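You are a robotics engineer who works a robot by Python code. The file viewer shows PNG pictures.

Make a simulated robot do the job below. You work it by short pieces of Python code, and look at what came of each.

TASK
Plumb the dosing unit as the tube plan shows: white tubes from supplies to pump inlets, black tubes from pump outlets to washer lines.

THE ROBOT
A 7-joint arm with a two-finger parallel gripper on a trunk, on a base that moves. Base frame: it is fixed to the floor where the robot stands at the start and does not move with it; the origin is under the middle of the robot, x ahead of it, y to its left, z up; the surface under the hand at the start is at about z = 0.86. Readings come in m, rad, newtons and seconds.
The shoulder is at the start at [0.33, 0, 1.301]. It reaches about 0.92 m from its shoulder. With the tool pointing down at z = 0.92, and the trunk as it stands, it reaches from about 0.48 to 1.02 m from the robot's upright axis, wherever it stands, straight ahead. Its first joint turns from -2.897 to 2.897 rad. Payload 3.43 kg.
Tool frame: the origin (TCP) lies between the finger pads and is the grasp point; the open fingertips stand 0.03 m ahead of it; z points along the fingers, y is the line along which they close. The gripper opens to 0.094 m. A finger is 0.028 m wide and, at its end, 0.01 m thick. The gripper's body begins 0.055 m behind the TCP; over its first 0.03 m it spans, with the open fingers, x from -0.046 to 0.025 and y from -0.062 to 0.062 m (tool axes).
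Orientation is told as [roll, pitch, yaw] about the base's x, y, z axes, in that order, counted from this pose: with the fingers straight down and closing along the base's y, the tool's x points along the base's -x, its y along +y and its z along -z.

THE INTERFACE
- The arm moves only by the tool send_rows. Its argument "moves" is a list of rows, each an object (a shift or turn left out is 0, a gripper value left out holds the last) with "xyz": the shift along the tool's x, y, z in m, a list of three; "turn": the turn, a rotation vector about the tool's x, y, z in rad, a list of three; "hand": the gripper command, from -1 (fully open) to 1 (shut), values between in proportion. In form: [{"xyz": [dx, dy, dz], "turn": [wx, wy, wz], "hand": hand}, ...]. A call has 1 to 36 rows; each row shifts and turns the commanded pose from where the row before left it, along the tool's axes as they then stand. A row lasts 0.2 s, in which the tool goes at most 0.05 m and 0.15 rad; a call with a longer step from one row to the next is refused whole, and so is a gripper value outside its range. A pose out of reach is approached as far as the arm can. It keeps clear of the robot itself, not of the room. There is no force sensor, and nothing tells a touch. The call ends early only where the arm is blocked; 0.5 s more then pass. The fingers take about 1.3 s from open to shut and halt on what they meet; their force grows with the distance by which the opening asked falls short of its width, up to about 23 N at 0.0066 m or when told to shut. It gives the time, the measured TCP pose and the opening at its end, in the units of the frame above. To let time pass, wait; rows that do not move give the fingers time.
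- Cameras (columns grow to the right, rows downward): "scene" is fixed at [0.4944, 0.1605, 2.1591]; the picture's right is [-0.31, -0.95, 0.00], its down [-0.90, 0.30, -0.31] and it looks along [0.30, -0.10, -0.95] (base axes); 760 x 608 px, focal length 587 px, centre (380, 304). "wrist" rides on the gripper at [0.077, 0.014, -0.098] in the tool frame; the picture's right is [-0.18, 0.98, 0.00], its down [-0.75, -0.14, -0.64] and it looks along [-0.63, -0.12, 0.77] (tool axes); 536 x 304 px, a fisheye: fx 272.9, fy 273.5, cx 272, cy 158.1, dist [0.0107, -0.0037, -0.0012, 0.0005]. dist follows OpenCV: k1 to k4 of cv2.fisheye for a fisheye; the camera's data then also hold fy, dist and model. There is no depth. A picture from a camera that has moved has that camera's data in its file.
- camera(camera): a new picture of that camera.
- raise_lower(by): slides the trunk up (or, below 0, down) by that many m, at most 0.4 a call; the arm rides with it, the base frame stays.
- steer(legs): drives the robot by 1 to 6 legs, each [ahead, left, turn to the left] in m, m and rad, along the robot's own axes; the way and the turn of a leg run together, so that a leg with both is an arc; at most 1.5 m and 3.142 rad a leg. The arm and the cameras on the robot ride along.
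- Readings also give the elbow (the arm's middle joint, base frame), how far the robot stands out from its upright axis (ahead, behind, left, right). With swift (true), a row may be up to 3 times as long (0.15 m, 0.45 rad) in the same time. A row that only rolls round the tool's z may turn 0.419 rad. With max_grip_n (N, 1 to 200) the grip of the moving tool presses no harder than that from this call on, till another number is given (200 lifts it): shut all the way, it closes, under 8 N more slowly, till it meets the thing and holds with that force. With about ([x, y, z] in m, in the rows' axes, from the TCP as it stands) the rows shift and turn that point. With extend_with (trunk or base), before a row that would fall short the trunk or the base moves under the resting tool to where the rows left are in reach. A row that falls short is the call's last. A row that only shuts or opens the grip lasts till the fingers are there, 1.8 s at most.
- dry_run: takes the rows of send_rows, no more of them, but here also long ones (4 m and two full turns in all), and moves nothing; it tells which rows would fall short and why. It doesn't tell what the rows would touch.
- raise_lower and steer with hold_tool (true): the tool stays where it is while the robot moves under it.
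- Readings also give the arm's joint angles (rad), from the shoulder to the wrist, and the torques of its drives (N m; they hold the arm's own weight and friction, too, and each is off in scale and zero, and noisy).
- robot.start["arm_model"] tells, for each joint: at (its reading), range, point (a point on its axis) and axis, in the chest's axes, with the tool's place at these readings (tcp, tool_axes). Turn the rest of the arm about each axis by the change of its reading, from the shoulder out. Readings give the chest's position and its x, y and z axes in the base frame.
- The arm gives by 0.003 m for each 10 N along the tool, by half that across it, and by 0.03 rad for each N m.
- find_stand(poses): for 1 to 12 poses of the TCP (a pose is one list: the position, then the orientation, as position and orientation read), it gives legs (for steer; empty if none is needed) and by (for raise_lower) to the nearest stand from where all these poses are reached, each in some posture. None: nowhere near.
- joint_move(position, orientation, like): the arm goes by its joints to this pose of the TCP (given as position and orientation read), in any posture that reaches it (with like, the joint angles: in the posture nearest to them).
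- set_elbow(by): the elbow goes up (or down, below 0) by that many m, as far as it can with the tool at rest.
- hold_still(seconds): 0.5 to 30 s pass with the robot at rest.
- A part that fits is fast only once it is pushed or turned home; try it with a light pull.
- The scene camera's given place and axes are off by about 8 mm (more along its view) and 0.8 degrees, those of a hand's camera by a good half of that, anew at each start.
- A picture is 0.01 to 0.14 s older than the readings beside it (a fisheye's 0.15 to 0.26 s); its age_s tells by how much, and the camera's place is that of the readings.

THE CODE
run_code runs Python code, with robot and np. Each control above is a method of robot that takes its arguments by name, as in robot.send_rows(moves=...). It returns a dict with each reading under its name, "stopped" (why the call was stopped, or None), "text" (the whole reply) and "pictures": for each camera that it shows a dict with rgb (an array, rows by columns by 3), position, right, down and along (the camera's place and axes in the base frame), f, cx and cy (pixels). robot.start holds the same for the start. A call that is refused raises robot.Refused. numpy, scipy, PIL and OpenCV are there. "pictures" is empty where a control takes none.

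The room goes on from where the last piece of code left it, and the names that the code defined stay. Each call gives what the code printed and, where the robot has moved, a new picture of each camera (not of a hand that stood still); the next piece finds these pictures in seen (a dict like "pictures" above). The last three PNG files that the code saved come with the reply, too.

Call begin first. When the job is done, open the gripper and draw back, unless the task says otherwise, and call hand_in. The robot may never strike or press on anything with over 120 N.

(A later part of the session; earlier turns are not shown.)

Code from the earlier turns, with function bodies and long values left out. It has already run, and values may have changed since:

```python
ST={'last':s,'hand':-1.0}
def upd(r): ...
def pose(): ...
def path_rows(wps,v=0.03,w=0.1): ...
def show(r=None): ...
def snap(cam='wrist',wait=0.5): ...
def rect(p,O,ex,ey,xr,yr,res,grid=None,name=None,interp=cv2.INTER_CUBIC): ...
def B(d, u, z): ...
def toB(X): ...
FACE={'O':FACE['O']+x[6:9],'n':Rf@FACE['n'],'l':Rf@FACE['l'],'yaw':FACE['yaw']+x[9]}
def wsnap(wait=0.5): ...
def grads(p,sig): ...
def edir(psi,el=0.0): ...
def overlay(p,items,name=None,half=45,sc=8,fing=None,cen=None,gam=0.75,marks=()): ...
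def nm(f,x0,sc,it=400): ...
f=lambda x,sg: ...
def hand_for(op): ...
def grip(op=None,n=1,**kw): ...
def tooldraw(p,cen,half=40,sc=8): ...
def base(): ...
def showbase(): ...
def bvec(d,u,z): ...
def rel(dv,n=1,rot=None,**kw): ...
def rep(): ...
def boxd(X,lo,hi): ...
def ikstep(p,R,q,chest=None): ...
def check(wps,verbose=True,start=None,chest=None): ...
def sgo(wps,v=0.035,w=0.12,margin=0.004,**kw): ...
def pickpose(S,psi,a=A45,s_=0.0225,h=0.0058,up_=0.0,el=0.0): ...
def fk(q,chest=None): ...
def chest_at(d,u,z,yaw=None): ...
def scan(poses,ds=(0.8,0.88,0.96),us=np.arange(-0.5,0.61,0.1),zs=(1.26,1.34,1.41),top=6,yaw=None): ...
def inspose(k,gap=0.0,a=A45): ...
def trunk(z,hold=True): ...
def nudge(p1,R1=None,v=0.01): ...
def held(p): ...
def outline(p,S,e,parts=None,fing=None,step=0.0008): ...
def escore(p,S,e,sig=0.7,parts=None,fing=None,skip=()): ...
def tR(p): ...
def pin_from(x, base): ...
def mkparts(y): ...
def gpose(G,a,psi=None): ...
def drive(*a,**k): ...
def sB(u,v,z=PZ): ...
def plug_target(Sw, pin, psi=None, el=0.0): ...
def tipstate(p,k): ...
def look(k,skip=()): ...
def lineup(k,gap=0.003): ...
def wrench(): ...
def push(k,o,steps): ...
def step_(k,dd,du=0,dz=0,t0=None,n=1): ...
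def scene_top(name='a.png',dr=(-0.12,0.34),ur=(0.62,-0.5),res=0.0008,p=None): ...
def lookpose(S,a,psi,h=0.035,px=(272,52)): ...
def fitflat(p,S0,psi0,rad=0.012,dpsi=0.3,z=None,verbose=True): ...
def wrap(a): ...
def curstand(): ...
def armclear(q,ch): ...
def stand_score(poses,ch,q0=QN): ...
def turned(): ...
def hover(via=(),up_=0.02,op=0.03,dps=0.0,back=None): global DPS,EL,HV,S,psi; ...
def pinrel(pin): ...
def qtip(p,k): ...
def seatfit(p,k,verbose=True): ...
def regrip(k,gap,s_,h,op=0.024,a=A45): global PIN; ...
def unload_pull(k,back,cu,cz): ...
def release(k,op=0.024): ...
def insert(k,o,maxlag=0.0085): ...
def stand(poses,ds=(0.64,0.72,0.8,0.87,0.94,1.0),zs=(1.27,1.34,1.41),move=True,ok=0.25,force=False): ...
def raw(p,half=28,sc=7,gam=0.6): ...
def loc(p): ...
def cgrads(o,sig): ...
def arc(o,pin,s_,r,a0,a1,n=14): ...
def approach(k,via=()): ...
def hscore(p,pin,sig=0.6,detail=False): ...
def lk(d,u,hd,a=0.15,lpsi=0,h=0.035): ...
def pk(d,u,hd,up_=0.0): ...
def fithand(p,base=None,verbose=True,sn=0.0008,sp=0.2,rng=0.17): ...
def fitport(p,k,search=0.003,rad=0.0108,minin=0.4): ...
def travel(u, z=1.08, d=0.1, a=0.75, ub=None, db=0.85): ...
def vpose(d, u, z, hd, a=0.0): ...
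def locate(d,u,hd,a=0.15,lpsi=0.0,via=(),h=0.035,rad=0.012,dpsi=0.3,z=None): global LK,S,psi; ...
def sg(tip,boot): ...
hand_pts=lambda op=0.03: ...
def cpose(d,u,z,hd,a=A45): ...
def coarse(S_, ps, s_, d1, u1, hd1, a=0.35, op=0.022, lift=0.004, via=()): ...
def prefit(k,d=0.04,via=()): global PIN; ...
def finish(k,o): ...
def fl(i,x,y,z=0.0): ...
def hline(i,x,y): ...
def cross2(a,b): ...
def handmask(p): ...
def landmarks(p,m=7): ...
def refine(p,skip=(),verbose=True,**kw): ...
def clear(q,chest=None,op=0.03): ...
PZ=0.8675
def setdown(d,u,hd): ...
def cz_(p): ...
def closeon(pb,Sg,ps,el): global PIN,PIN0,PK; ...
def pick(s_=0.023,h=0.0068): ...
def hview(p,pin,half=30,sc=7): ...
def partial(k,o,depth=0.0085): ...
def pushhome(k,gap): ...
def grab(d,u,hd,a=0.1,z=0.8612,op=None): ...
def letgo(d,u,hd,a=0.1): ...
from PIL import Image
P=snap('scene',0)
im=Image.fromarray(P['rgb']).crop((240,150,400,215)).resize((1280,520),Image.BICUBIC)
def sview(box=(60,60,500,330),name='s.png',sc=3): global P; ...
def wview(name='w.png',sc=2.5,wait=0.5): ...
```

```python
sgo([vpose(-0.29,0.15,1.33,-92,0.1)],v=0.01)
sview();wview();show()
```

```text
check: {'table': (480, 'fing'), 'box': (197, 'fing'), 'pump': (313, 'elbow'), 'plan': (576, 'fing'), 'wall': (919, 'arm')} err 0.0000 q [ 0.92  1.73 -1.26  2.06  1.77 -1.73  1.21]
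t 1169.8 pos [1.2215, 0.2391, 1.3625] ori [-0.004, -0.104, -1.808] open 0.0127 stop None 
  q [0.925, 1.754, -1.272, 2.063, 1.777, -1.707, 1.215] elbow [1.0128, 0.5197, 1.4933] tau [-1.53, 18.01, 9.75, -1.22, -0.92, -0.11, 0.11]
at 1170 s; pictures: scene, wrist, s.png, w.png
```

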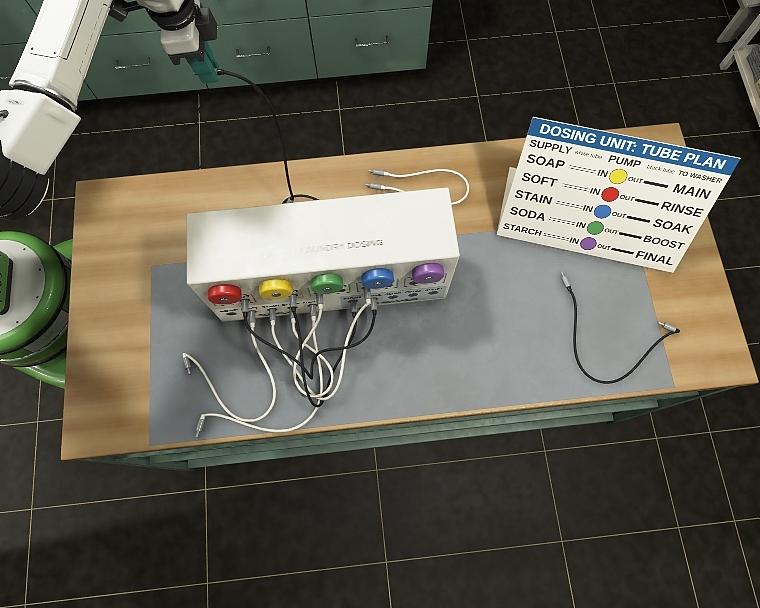

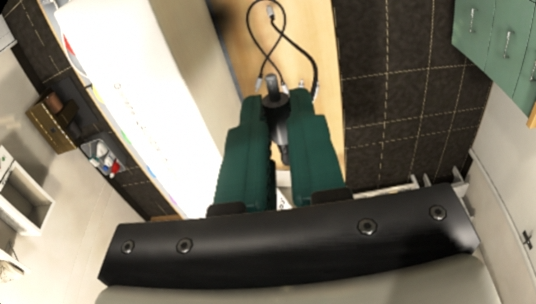

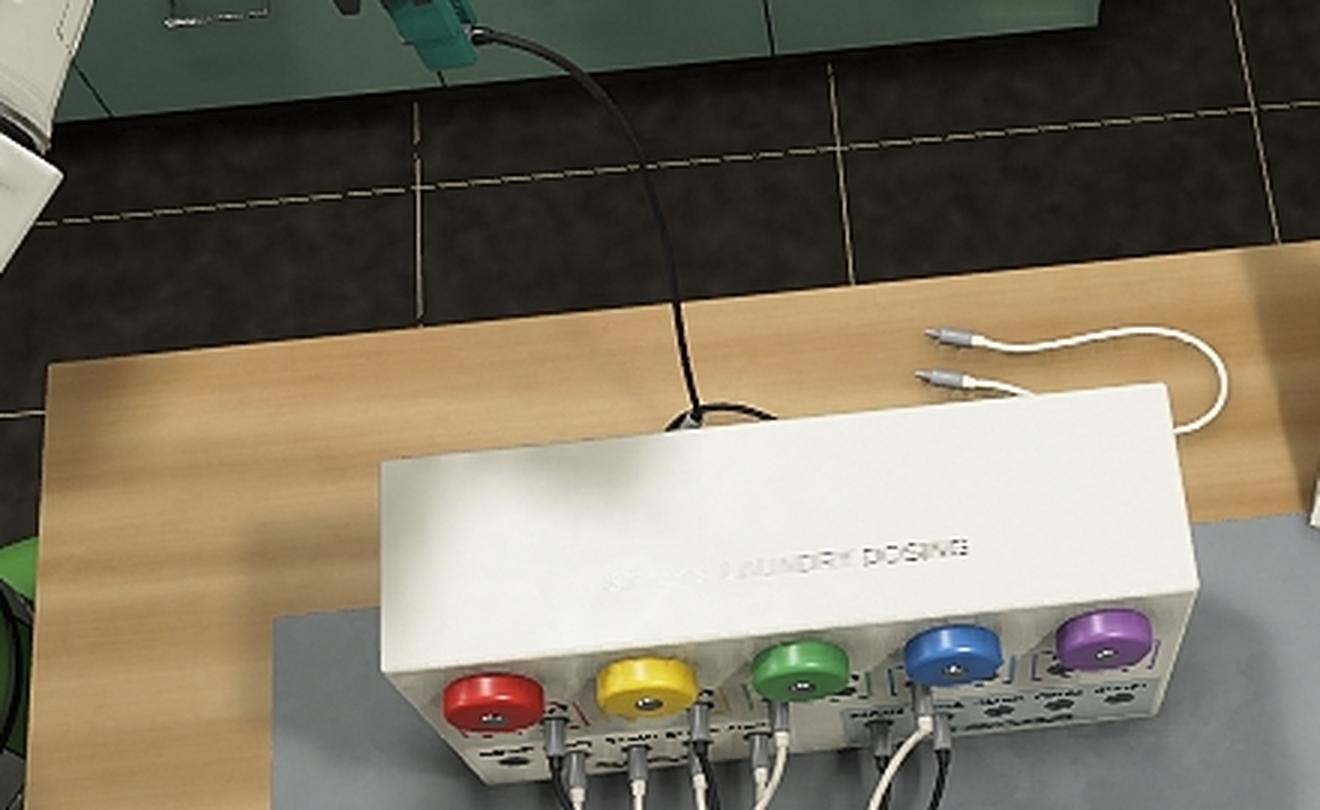

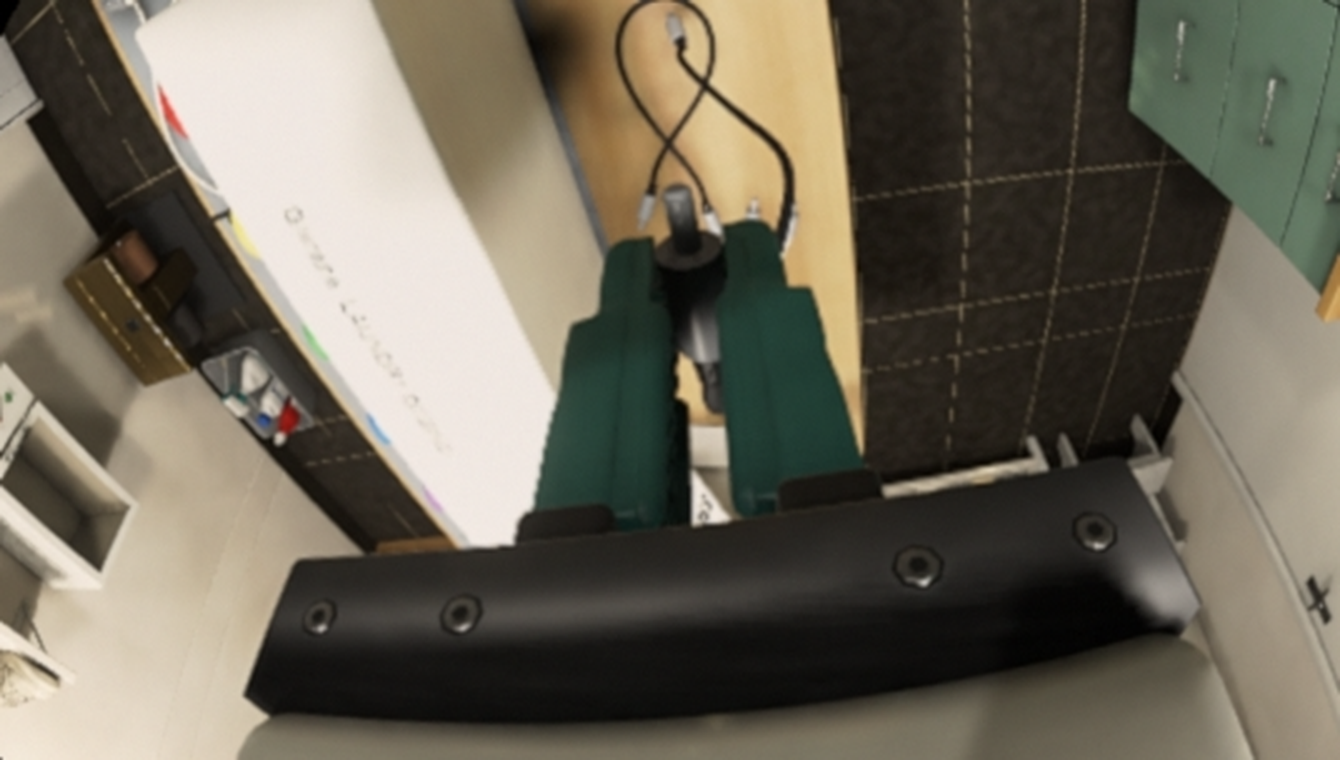

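```python
sgo([vpose(-0.29,0.15,1.365,-92,0.1)],v=0.01)
drive(-0.29,1.10,hold=False)
upd(robot.hold_still(seconds=3))
p,R=pose();print(toB(p))
wps=[vpose(-0.27,0.46,1.365,-100,0.1),vpose(-0.27,0.46,1.31,-110,0.1),vpose(-0.2,0.49,1.22,-120,0.1),vpose(-0.1,0.52,1.08,-130,0.1),vpose(-0.03,0.54,0.95,-130,0.1),vpose(-0.02,0.54,0.8615,-130,0.1)]
check(wps);print(robot.dry_run(moves=path_rows(wps,0.05,0.15)[:36])['text'])
sview((0,20,440,400));wview();show()
```

```text
check: {'table': (543, 'upper'), 'box': (266, 'fing'), 'pump': (362, 'elbow'), 'plan': (595, 'fing'), 'wall': (922, 'arm')} err 0.0000 q [ 0.92  1.81 -1.22  2.01  1.85 -1.74  1.19]
base [ 1.4136  1.1701 -1.767 ] in B [-0.294   1.1036] rel yaw -1.567 chest [-0.2936  0.7716  1.4147] out [0.851, 0.45, 0.348, 0.332] None
[-0.2846  0.2889  1.3949]
check: {'table': (51, 'fing'), 'box': (167, 'fing'), 'pump': (219, 'fing'), 'plan': (739, 'fing'), 'wall': (518, 'arm')} err 0.1061 q [ 1.68  1.41 -2.57  2.07  0.65 -0.86  1.56]
would fall short: row 5, 6, 7, 8, 9, 10, 11, 12, 13, 14, 15, 16, 17, 18 (row 5: joint 4 at its end (1 is at the shoulder); short by 0.008 m and 0.017 rad; another posture of the arm reaches the last pose; with extend_with the robot looks for a place from which the rows are in reach)
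t 1179.5 pos [1.2421, 0.3735, 1.3949] ori [-0.001, -0.097, -1.8] open 0.0127 stop None 
  q [0.913, 1.794, -1.213, 2.009, 1.84, -1.754, 1.187] elbow [1.0394, 0.6531, 1.5087] tau [-1.47, 18.22, 9.61, -1.5, -0.89, -0.1, 0.12]
at 1180 s; pictures: scene, wrist, s.png, w.png
```

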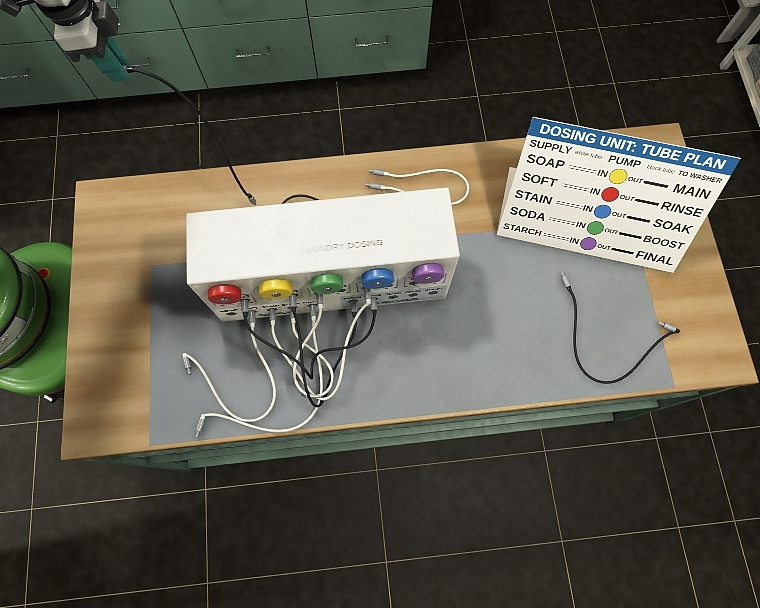

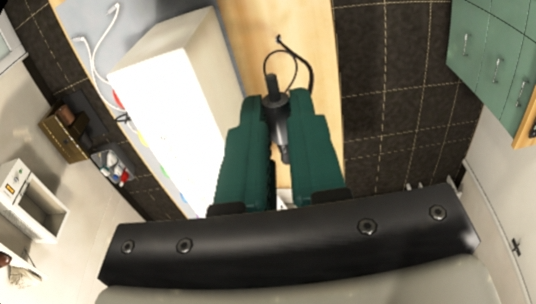

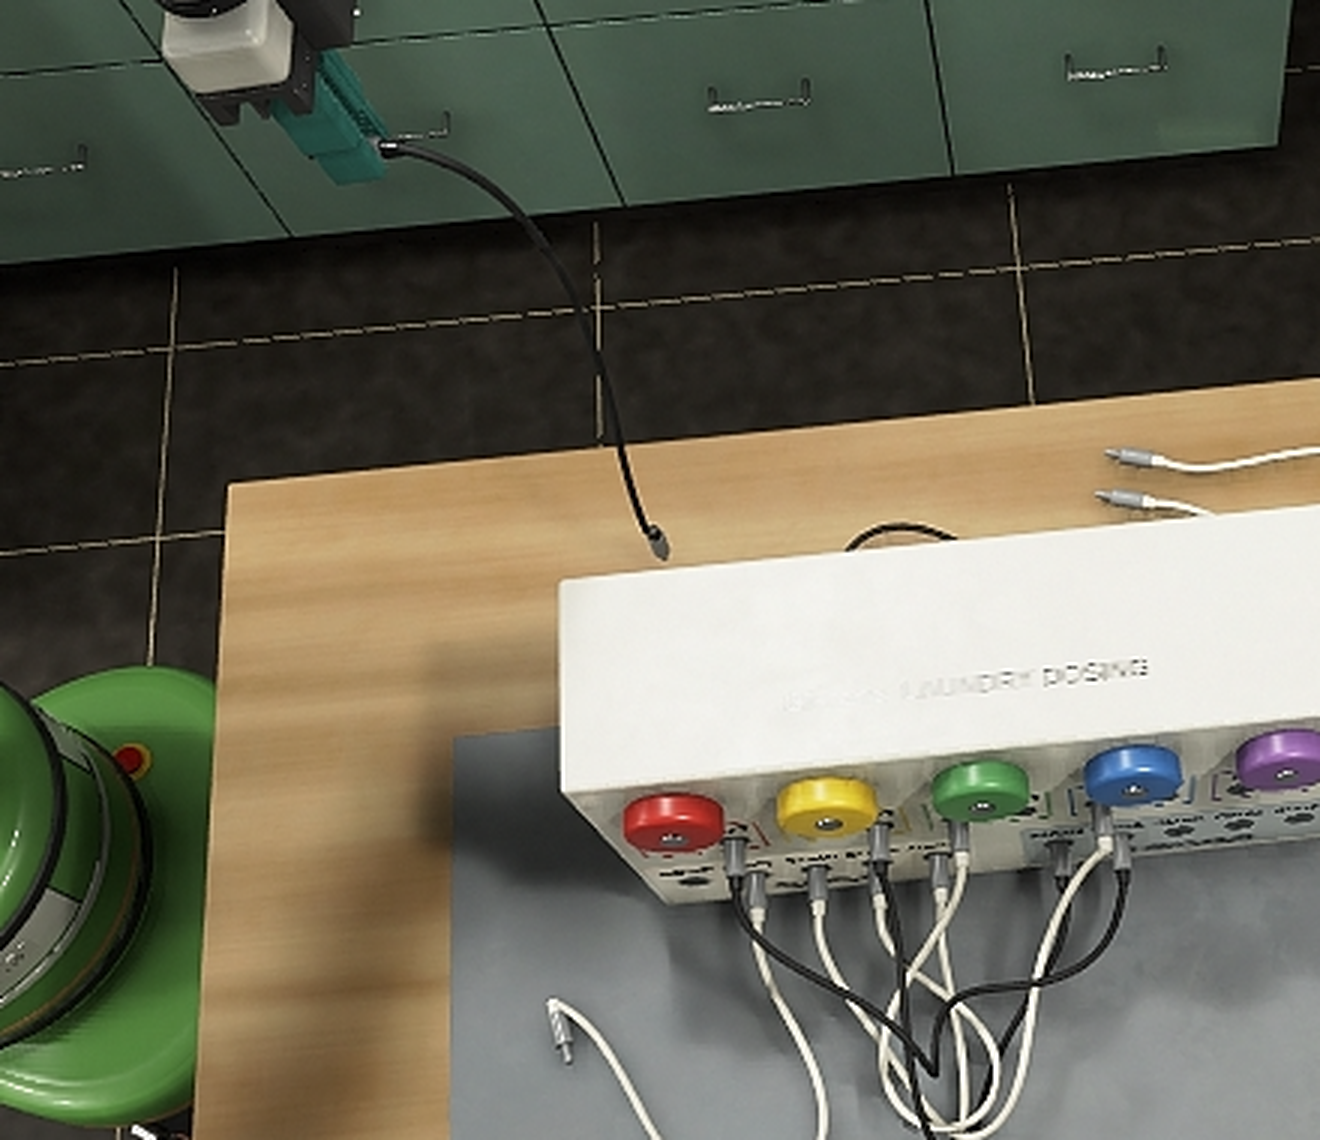

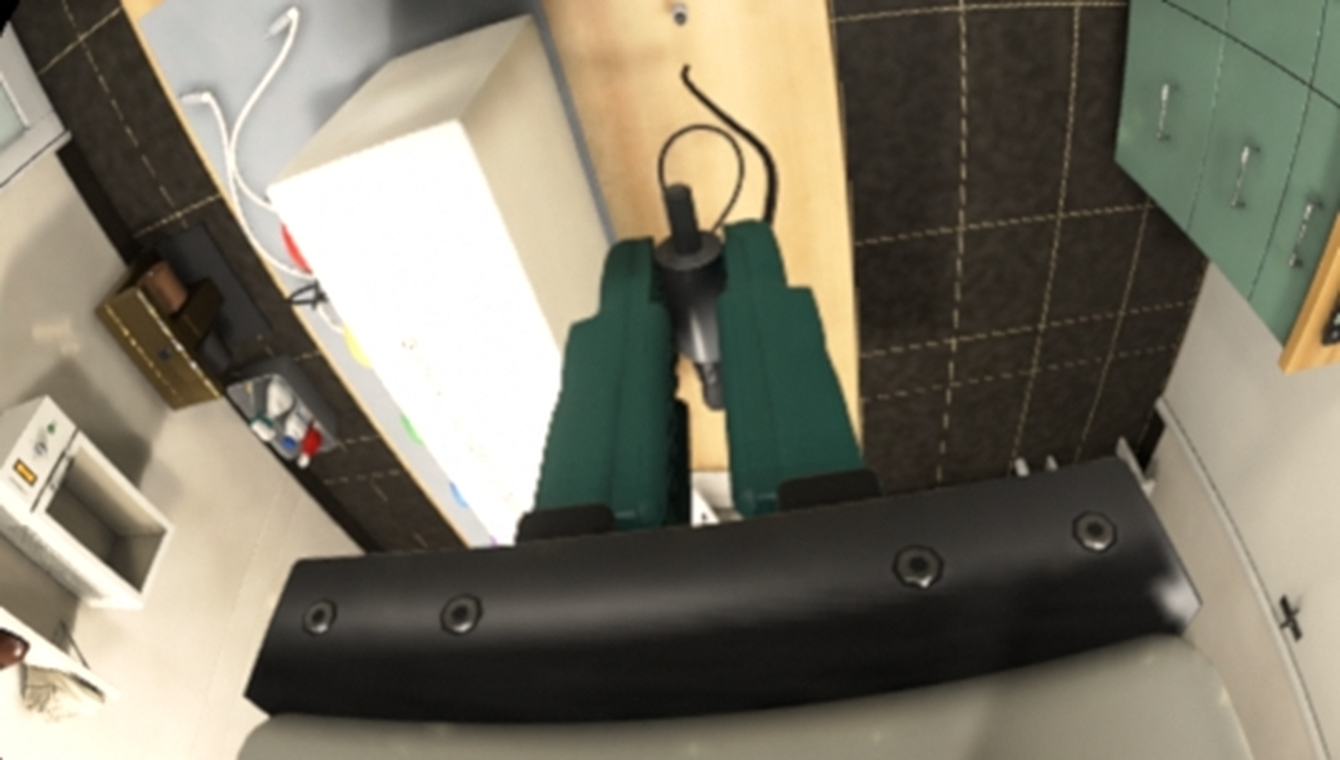

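```python
drive(-0.29,1.25,hold=False)
upd(robot.hold_still(seconds=3))
print(toB(pose()[0]))
sgo([vpose(-0.26,0.45,1.30,-100,0.1),vpose(-0.21,0.47,1.22,-110,0.1)],v=0.015)
show()
sview((0,20,440,400));wview()
wps=[vpose(-0.12,0.51,1.08,-120,0.1),vpose(-0.04,0.53,0.95,-130,0.1),vpose(-0.02,0.54,0.8615,-130,0.1)]
check(wps);print(robot.dry_run(moves=path_rows(wps,0.05,0.15)[:36])['text'])
```

```text
base [ 1.4374  1.3148 -1.773 ] in B [-0.2886  1.2502] rel yaw -1.573 chest [-0.2886  0.9164  1.4148] out [0.851, 0.45, 0.348, 0.332] None
[-0.2796  0.4356  1.3944]
check: {'table': (409, 'fing'), 'box': (224, 'fing'), 'pump': (314, 'fing'), 'plan': (850, 'motor'), 'wall': (583, 'arm')} err 0.0000 q [ 1.14  1.58 -1.47  2.25  1.54 -1.63  1.46]
t 1191.0 pos [1.2073, 0.5683, 1.2518] ori [0.0, -0.1, -2.114] open 0.0127 stop None 
  q [1.136, 1.6, -1.475, 2.253, 1.555, -1.616, 1.459] elbow [1.0173, 0.8668, 1.4252] tau [-1.62, 17.03, 9.57, 0.33, -0.98, -0.15, 0.15]
check: {'table': (51, 'fing'), 'box': (206, 'body'), 'pump': (253, 'motor'), 'plan': (850, 'motor'), 'wall': (437, 'arm')} err 0.0000 q [ 1.53  1.07 -2.09  1.78  0.84 -1.2   1.22]
every row is in reach
at 1193 s; pictures: scene, wrist, s.png, w.png
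```

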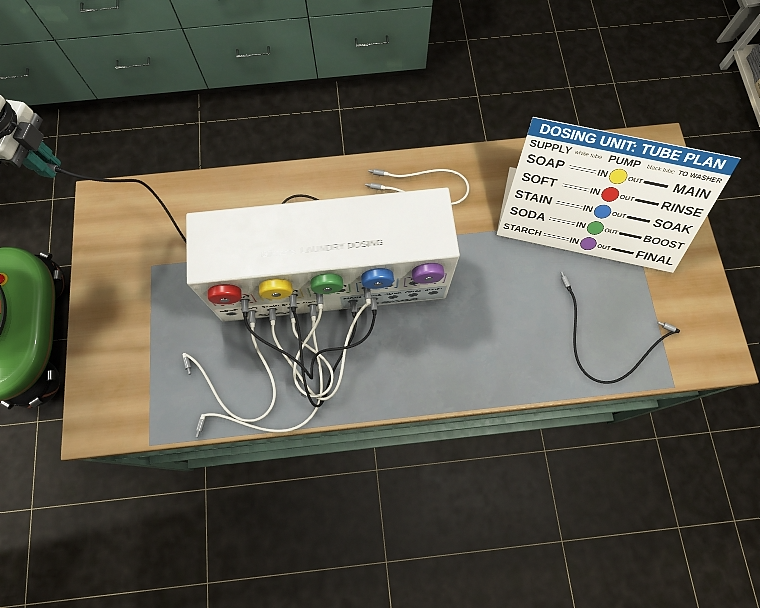

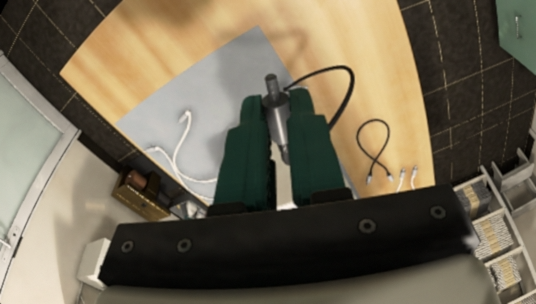

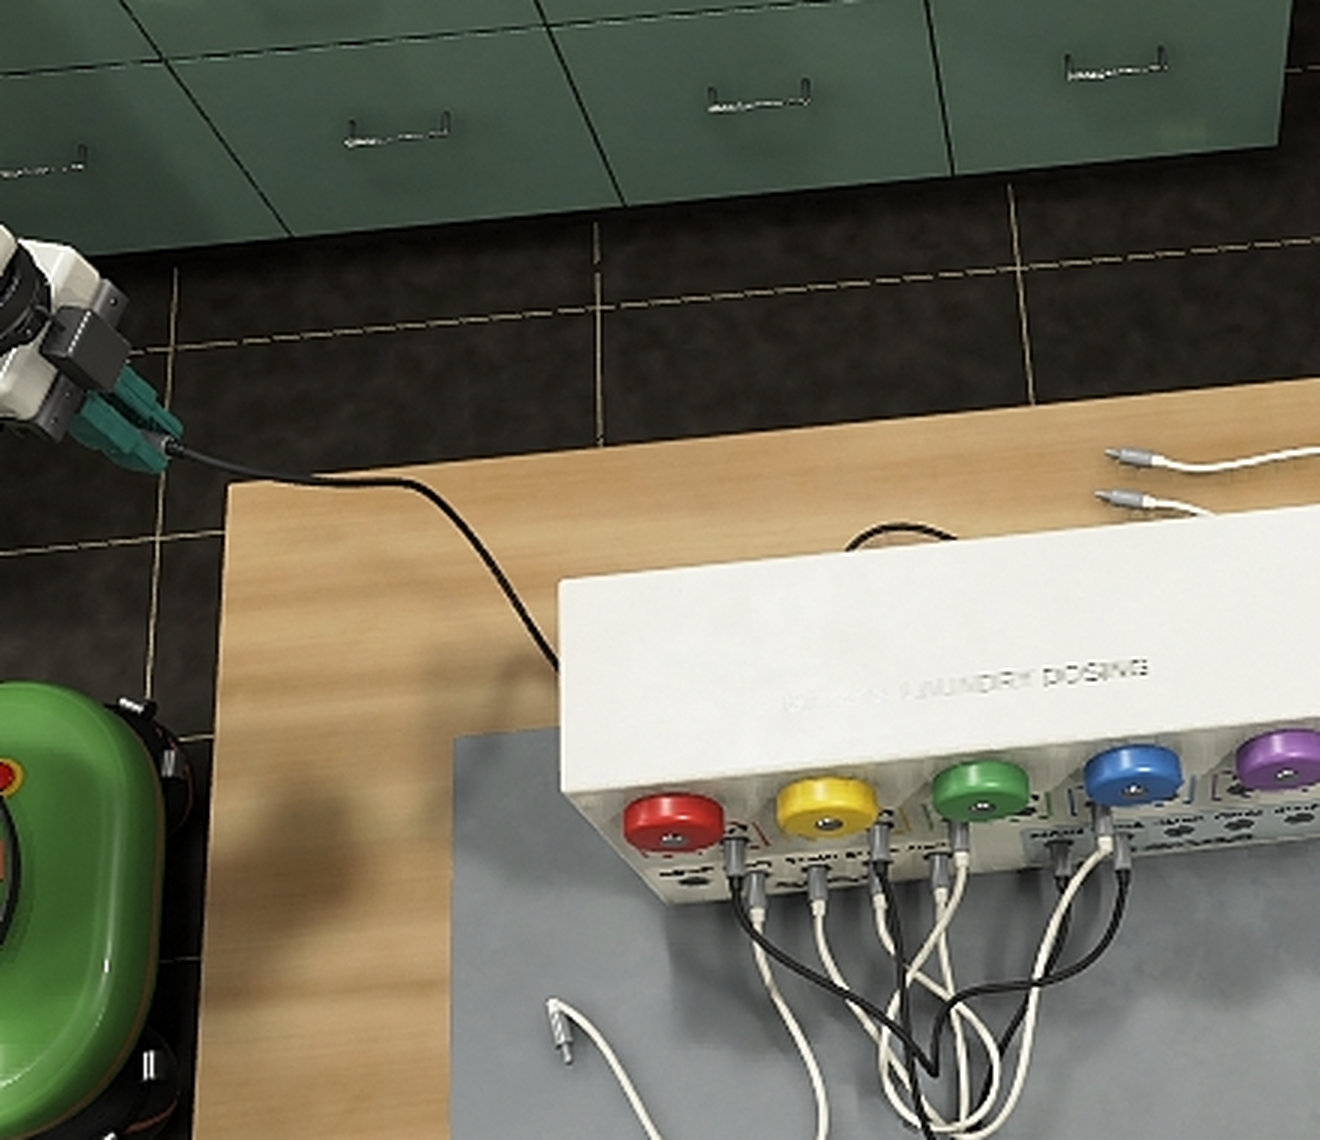

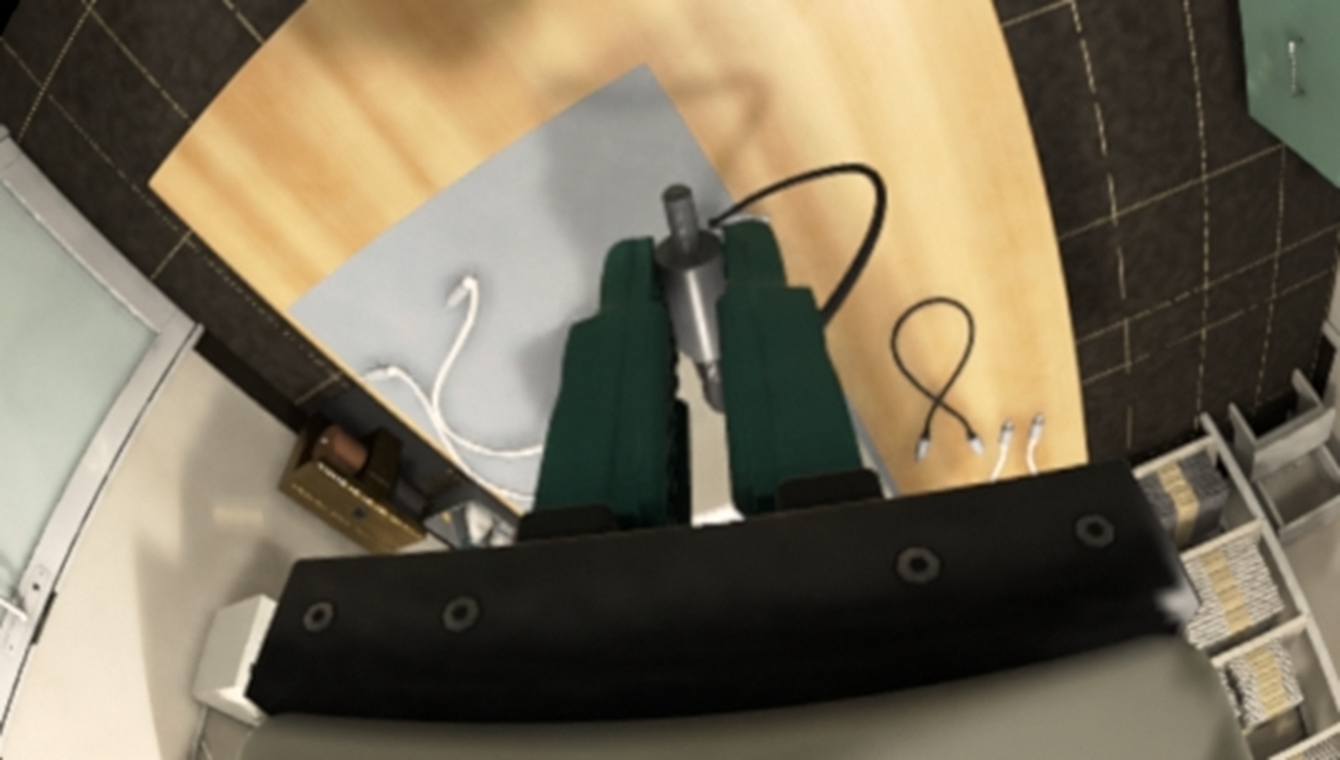

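```python
sgo([vpose(-0.12,0.51,1.08,-120,0.1),vpose(-0.02,0.52,0.95,-135,0.1),vpose(0.01,0.53,0.885,-140,0.1)],v=0.015)
show()
sview((0,100,440,470));wview()
```

```text
check: {'table': (75, 'fing'), 'box': (202, 'body'), 'pump': (235, 'body'), 'plan': (850, 'motor'), 'wall': (442, 'arm')} err 0.0000 q [ 1.52  1.1  -2.01  1.75  0.9  -1.25  1.33]
t 1199.0 pos [1.0044, 0.6713, 0.9151] ori [0.003, -0.098, -2.652] open 0.0127 stop None 
  q [1.51, 1.14, -2.059, 1.756, 0.92, -1.197, 1.37] elbow [1.0417, 1.0015, 1.2436] tau [-1.97, 17.79, 8.83, 3.95, -0.77, -0.2, 0.07]
at 1200 s; pictures: scene, wrist, s.png, w.png
```

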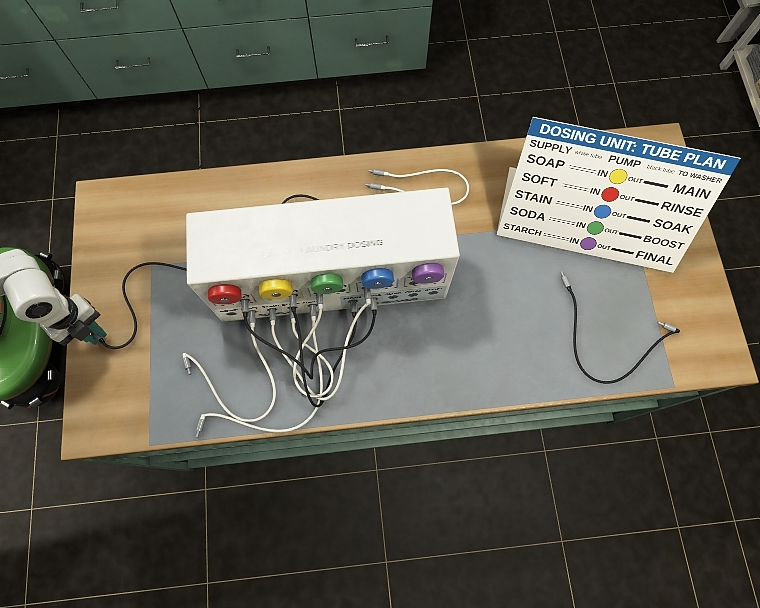

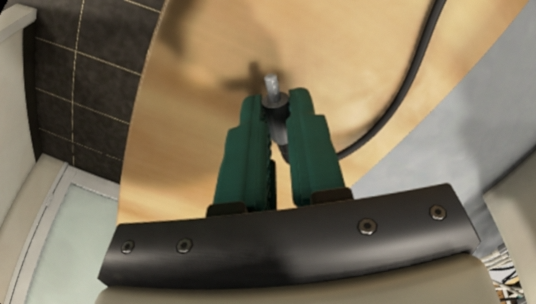

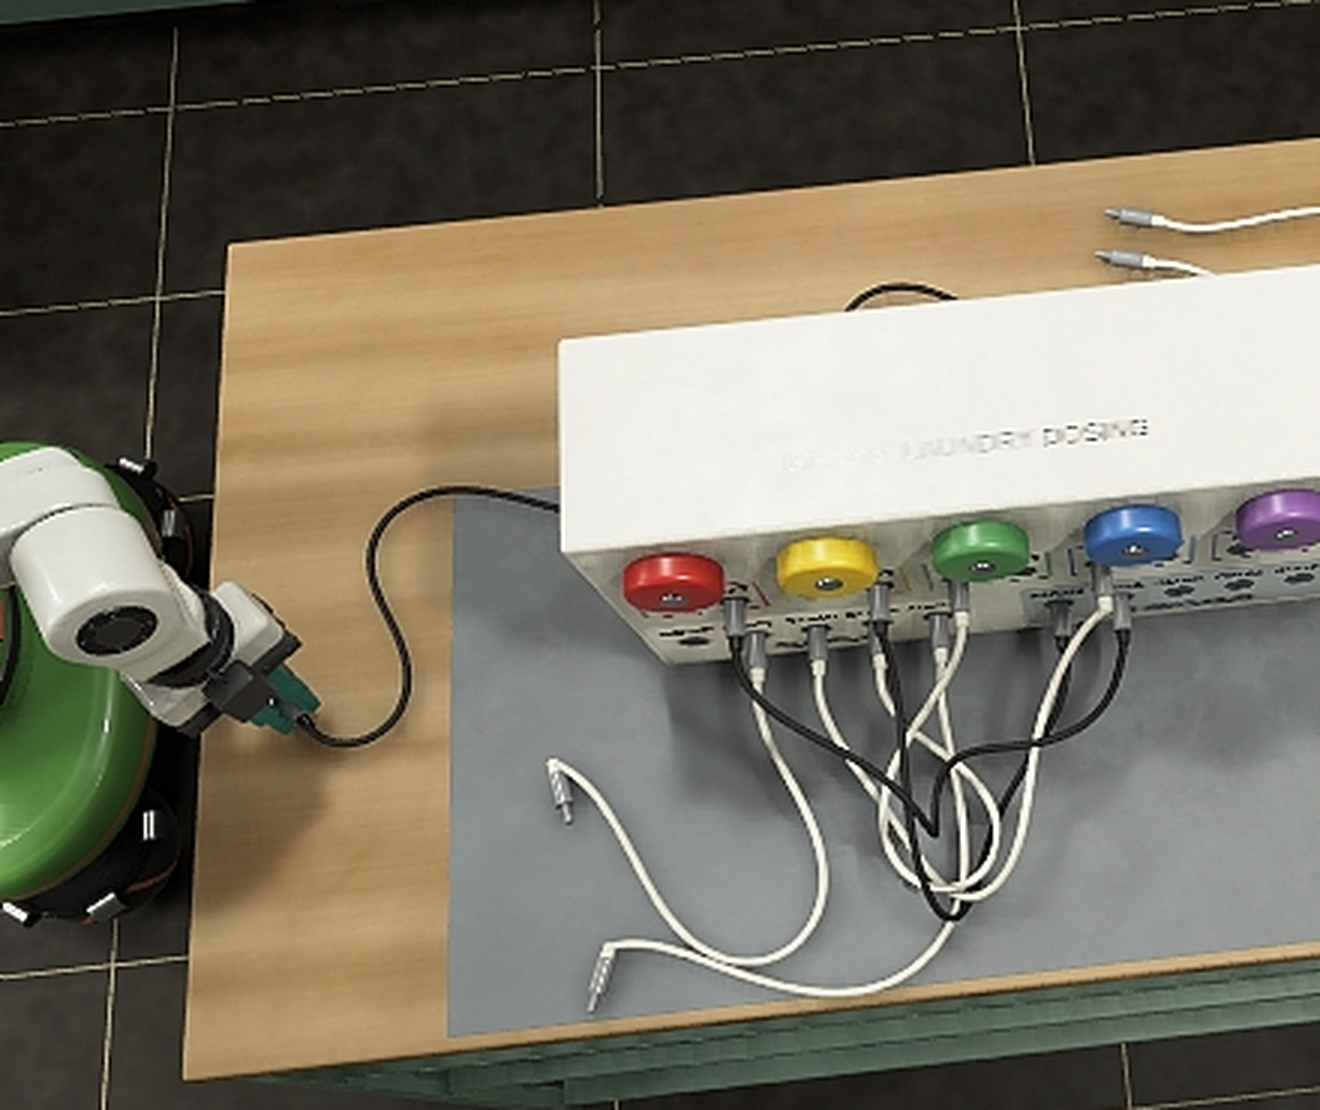

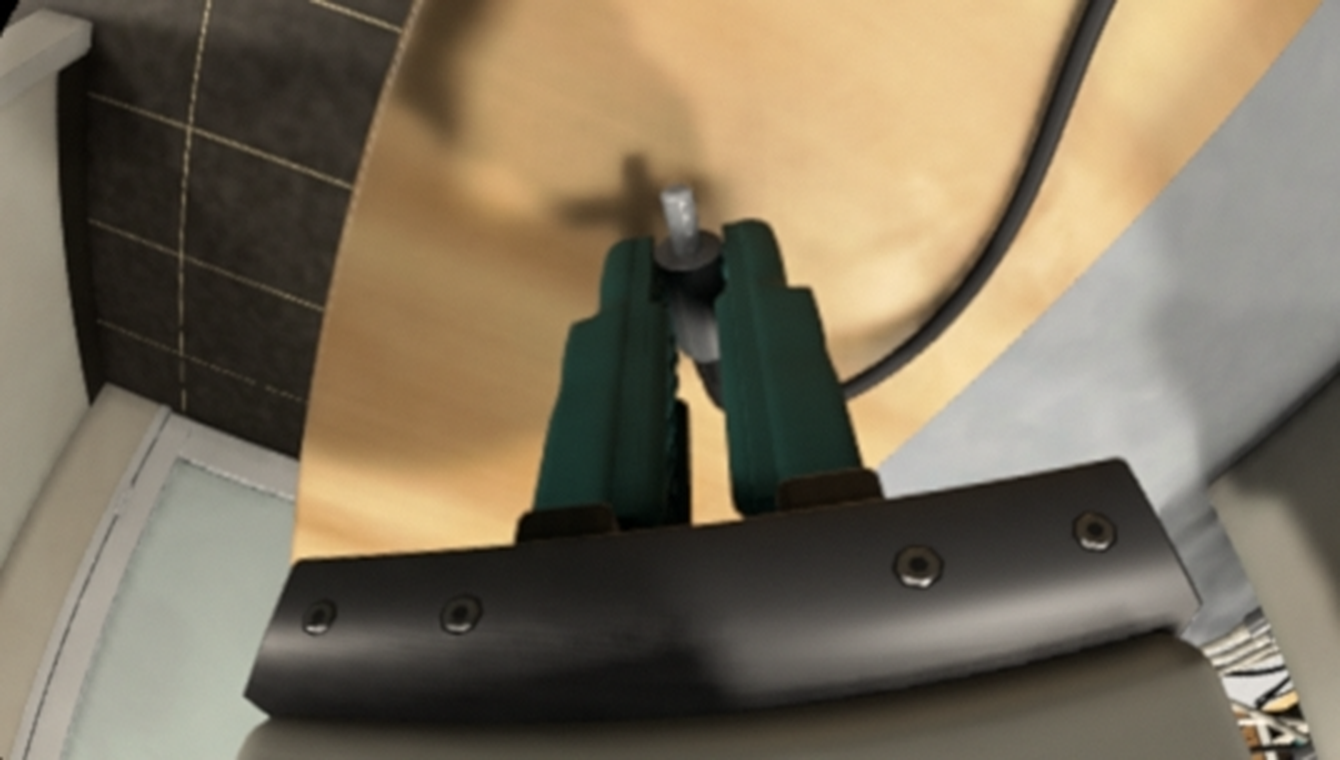

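```python
sgo([vpose(0.07,0.52,0.875,-125,0.1)],v=0.012)
letgo(0.07,0.52,-125)
sgo([vpose(0.0,0.5,1.05,-100,0.3)],v=0.03)
upd(robot.set_elbow(by=-0.2));show()
sview((0,100,440,470));wview()
```

```text
check: {'table': (65, 'fing'), 'box': (209, 'body'), 'pump': (241, 'body'), 'plan': (885, 'body'), 'wall': (452, 'arm')} err 0.0000 q [ 1.46  1.2  -2.06  1.56  1.07 -1.05  0.94]
check: {'table': (51, 'fing'), 'box': (210, 'body'), 'pump': (243, 'body'), 'plan': (890, 'body'), 'wall': (466, 'arm')} err 0.0000 q [ 1.45  1.17 -2.07  1.52  1.06 -1.03  0.93]
check: {'table': (80, 'fing'), 'box': (210, 'body'), 'pump': (238, 'body'), 'plan': (890, 'body'), 'wall': (454, 'arm')} err 0.0000 q [ 1.49  1.27 -2.03  1.67  1.11 -1.11  0.97]
check: {'table': (128, 'fing'), 'box': (210, 'body'), 'pump': (237, 'body'), 'plan': (889, 'body'), 'wall': (420, 'arm')} err 0.0000 q [ 1.59  1.46 -1.95  2.11  1.04 -1.1   0.83]
t 1210.4 pos [1.0106, 0.6452, 1.0811] ori [0.002, -0.298, -1.942] open 0.0299 stop None 
  q [1.607, 0.798, -1.461, 2.077, 0.766, -1.719, 0.41] elbow [1.1002, 1.0136, 1.1593] tau [-1.91, 14.83, 7.03, 6.42, -0.91, 0.19, 0.17]
at 1211 s; pictures: scene, wrist, s.png, w.png
```

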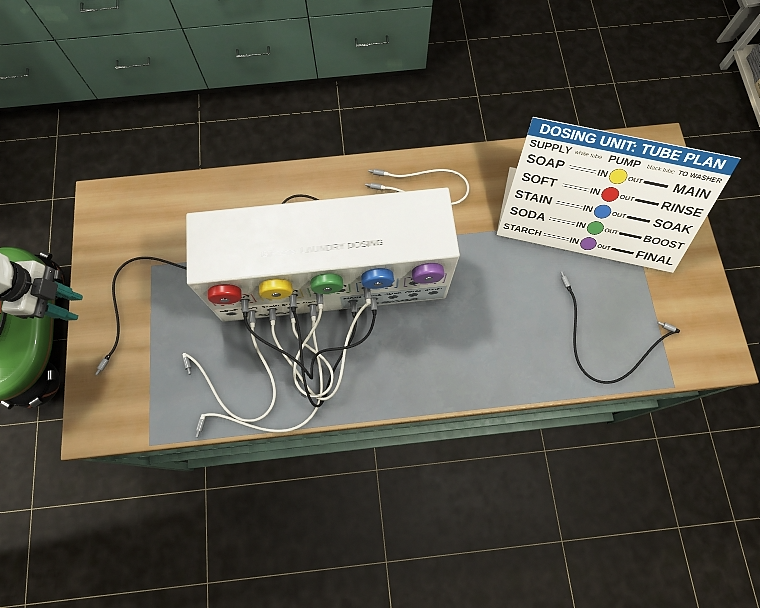

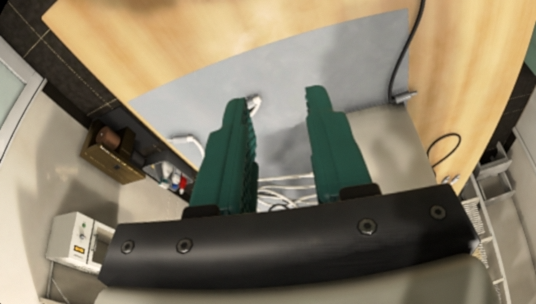

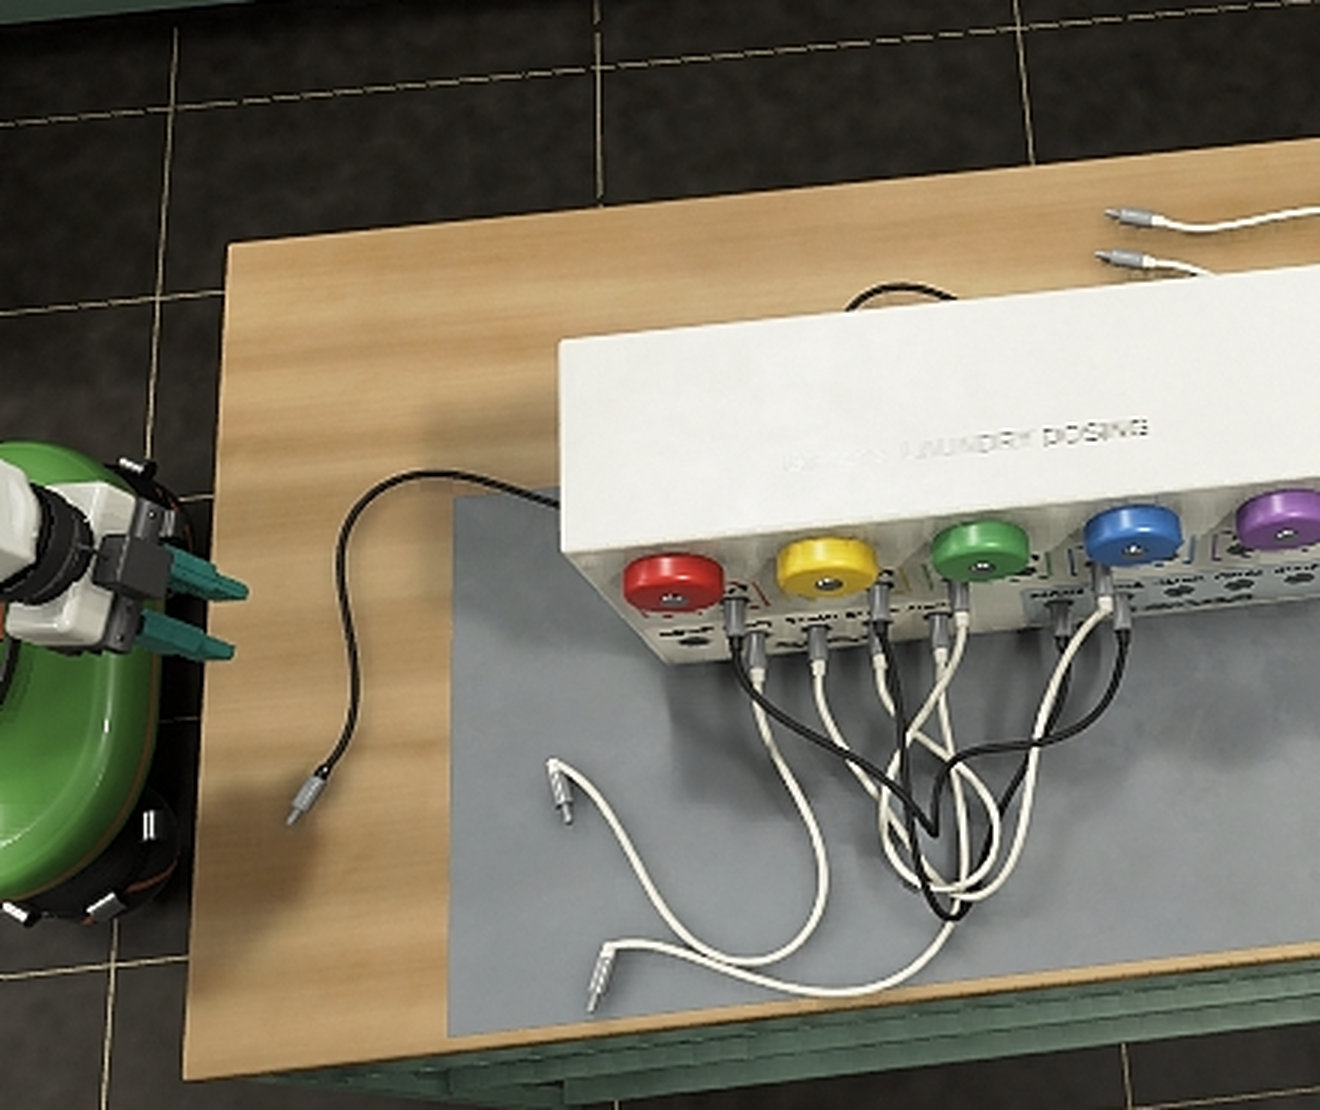

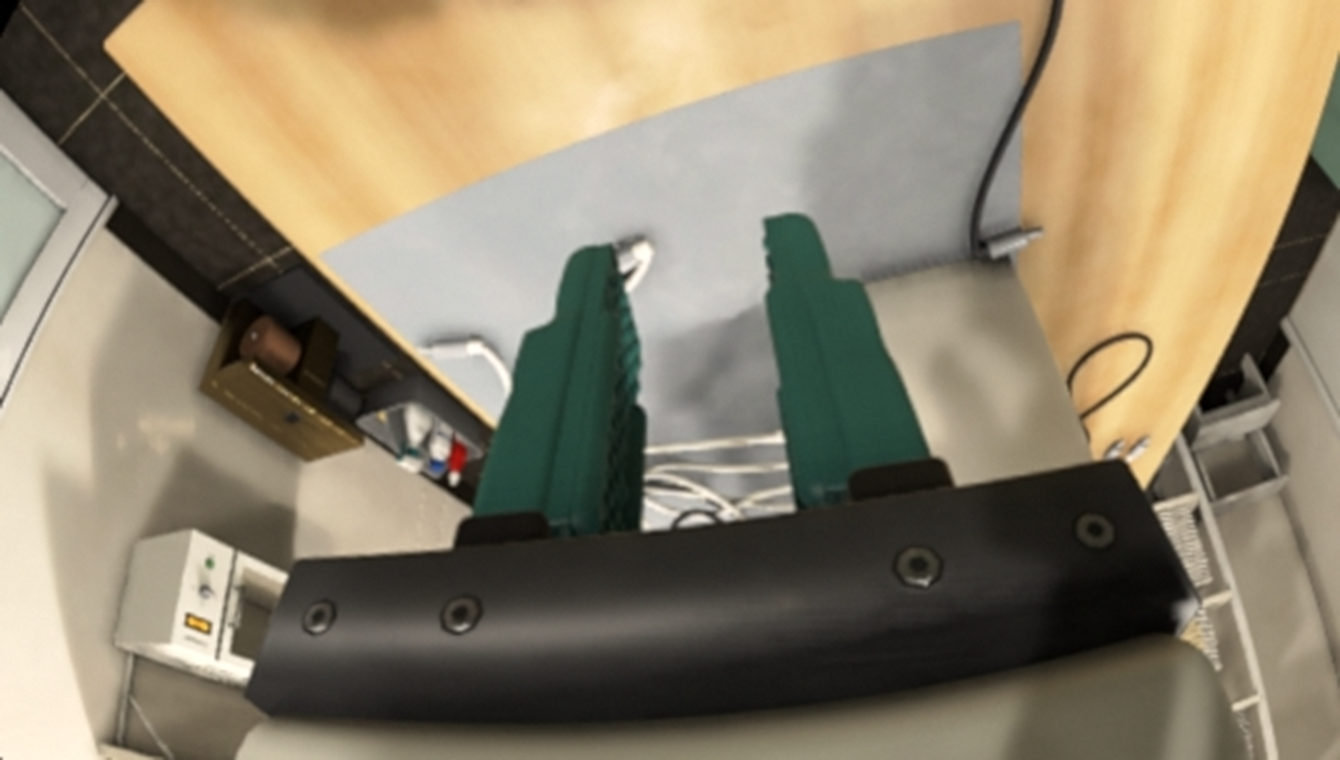

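```python
sgo([vpose(-0.29,0.45,1.05,-90,0.4)],v=0.03)
upd(robot.set_elbow(by=-0.15))
drive(-0.3,0.97,hold=False)
sgo([vpose(-0.29,0.05,1.0,-90,0.4)],v=0.03)
W_=wview()
rect(W_,B(0,0,PZ),FACE['l'],-FACE['n'],(0.2,-0.4),(-0.43,-0.12),0.0005,grid=0.05,name='a.png');show()
```

```text
check: {'table': (238, 'fing'), 'box': (193, 'fing'), 'pump': (247, 'fing'), 'plan': (846, 'fing'), 'wall': (424, 'arm')} err 0.0000 q [ 1.11  0.68 -1.63  2.25  0.45 -1.8   0.85]
base [ 1.3958  1.0326 -1.773 ] in B [-0.304   0.9654] rel yaw -1.573 chest [-0.3011  0.6359  1.4145] out [0.81, 0.45, 0.347, 0.313] None
check: {'table': (139, 'elbow'), 'box': (78, 'body'), 'pump': (225, 'fore'), 'plan': (452, 'fing'), 'wall': (799, 'arm')} err 0.0000 q [ 0.59  0.52 -0.95  1.73  0.27 -1.65  0.45]
t 1220.4 pos [1.2012, 0.153, 1.0323] ori [-0.002, -0.4, -1.765] open 0.0299 stop None 
  q [0.614, 0.52, -0.977, 1.742, 0.279, -1.649, 0.454] elbow [1.2024, 0.5503, 1.1028] tau [-1.49, 16.02, 4.17, 8.52, -0.87, 0.2, 0.12]
at 1220 s; pictures: scene, wrist, w.png, a.png
```

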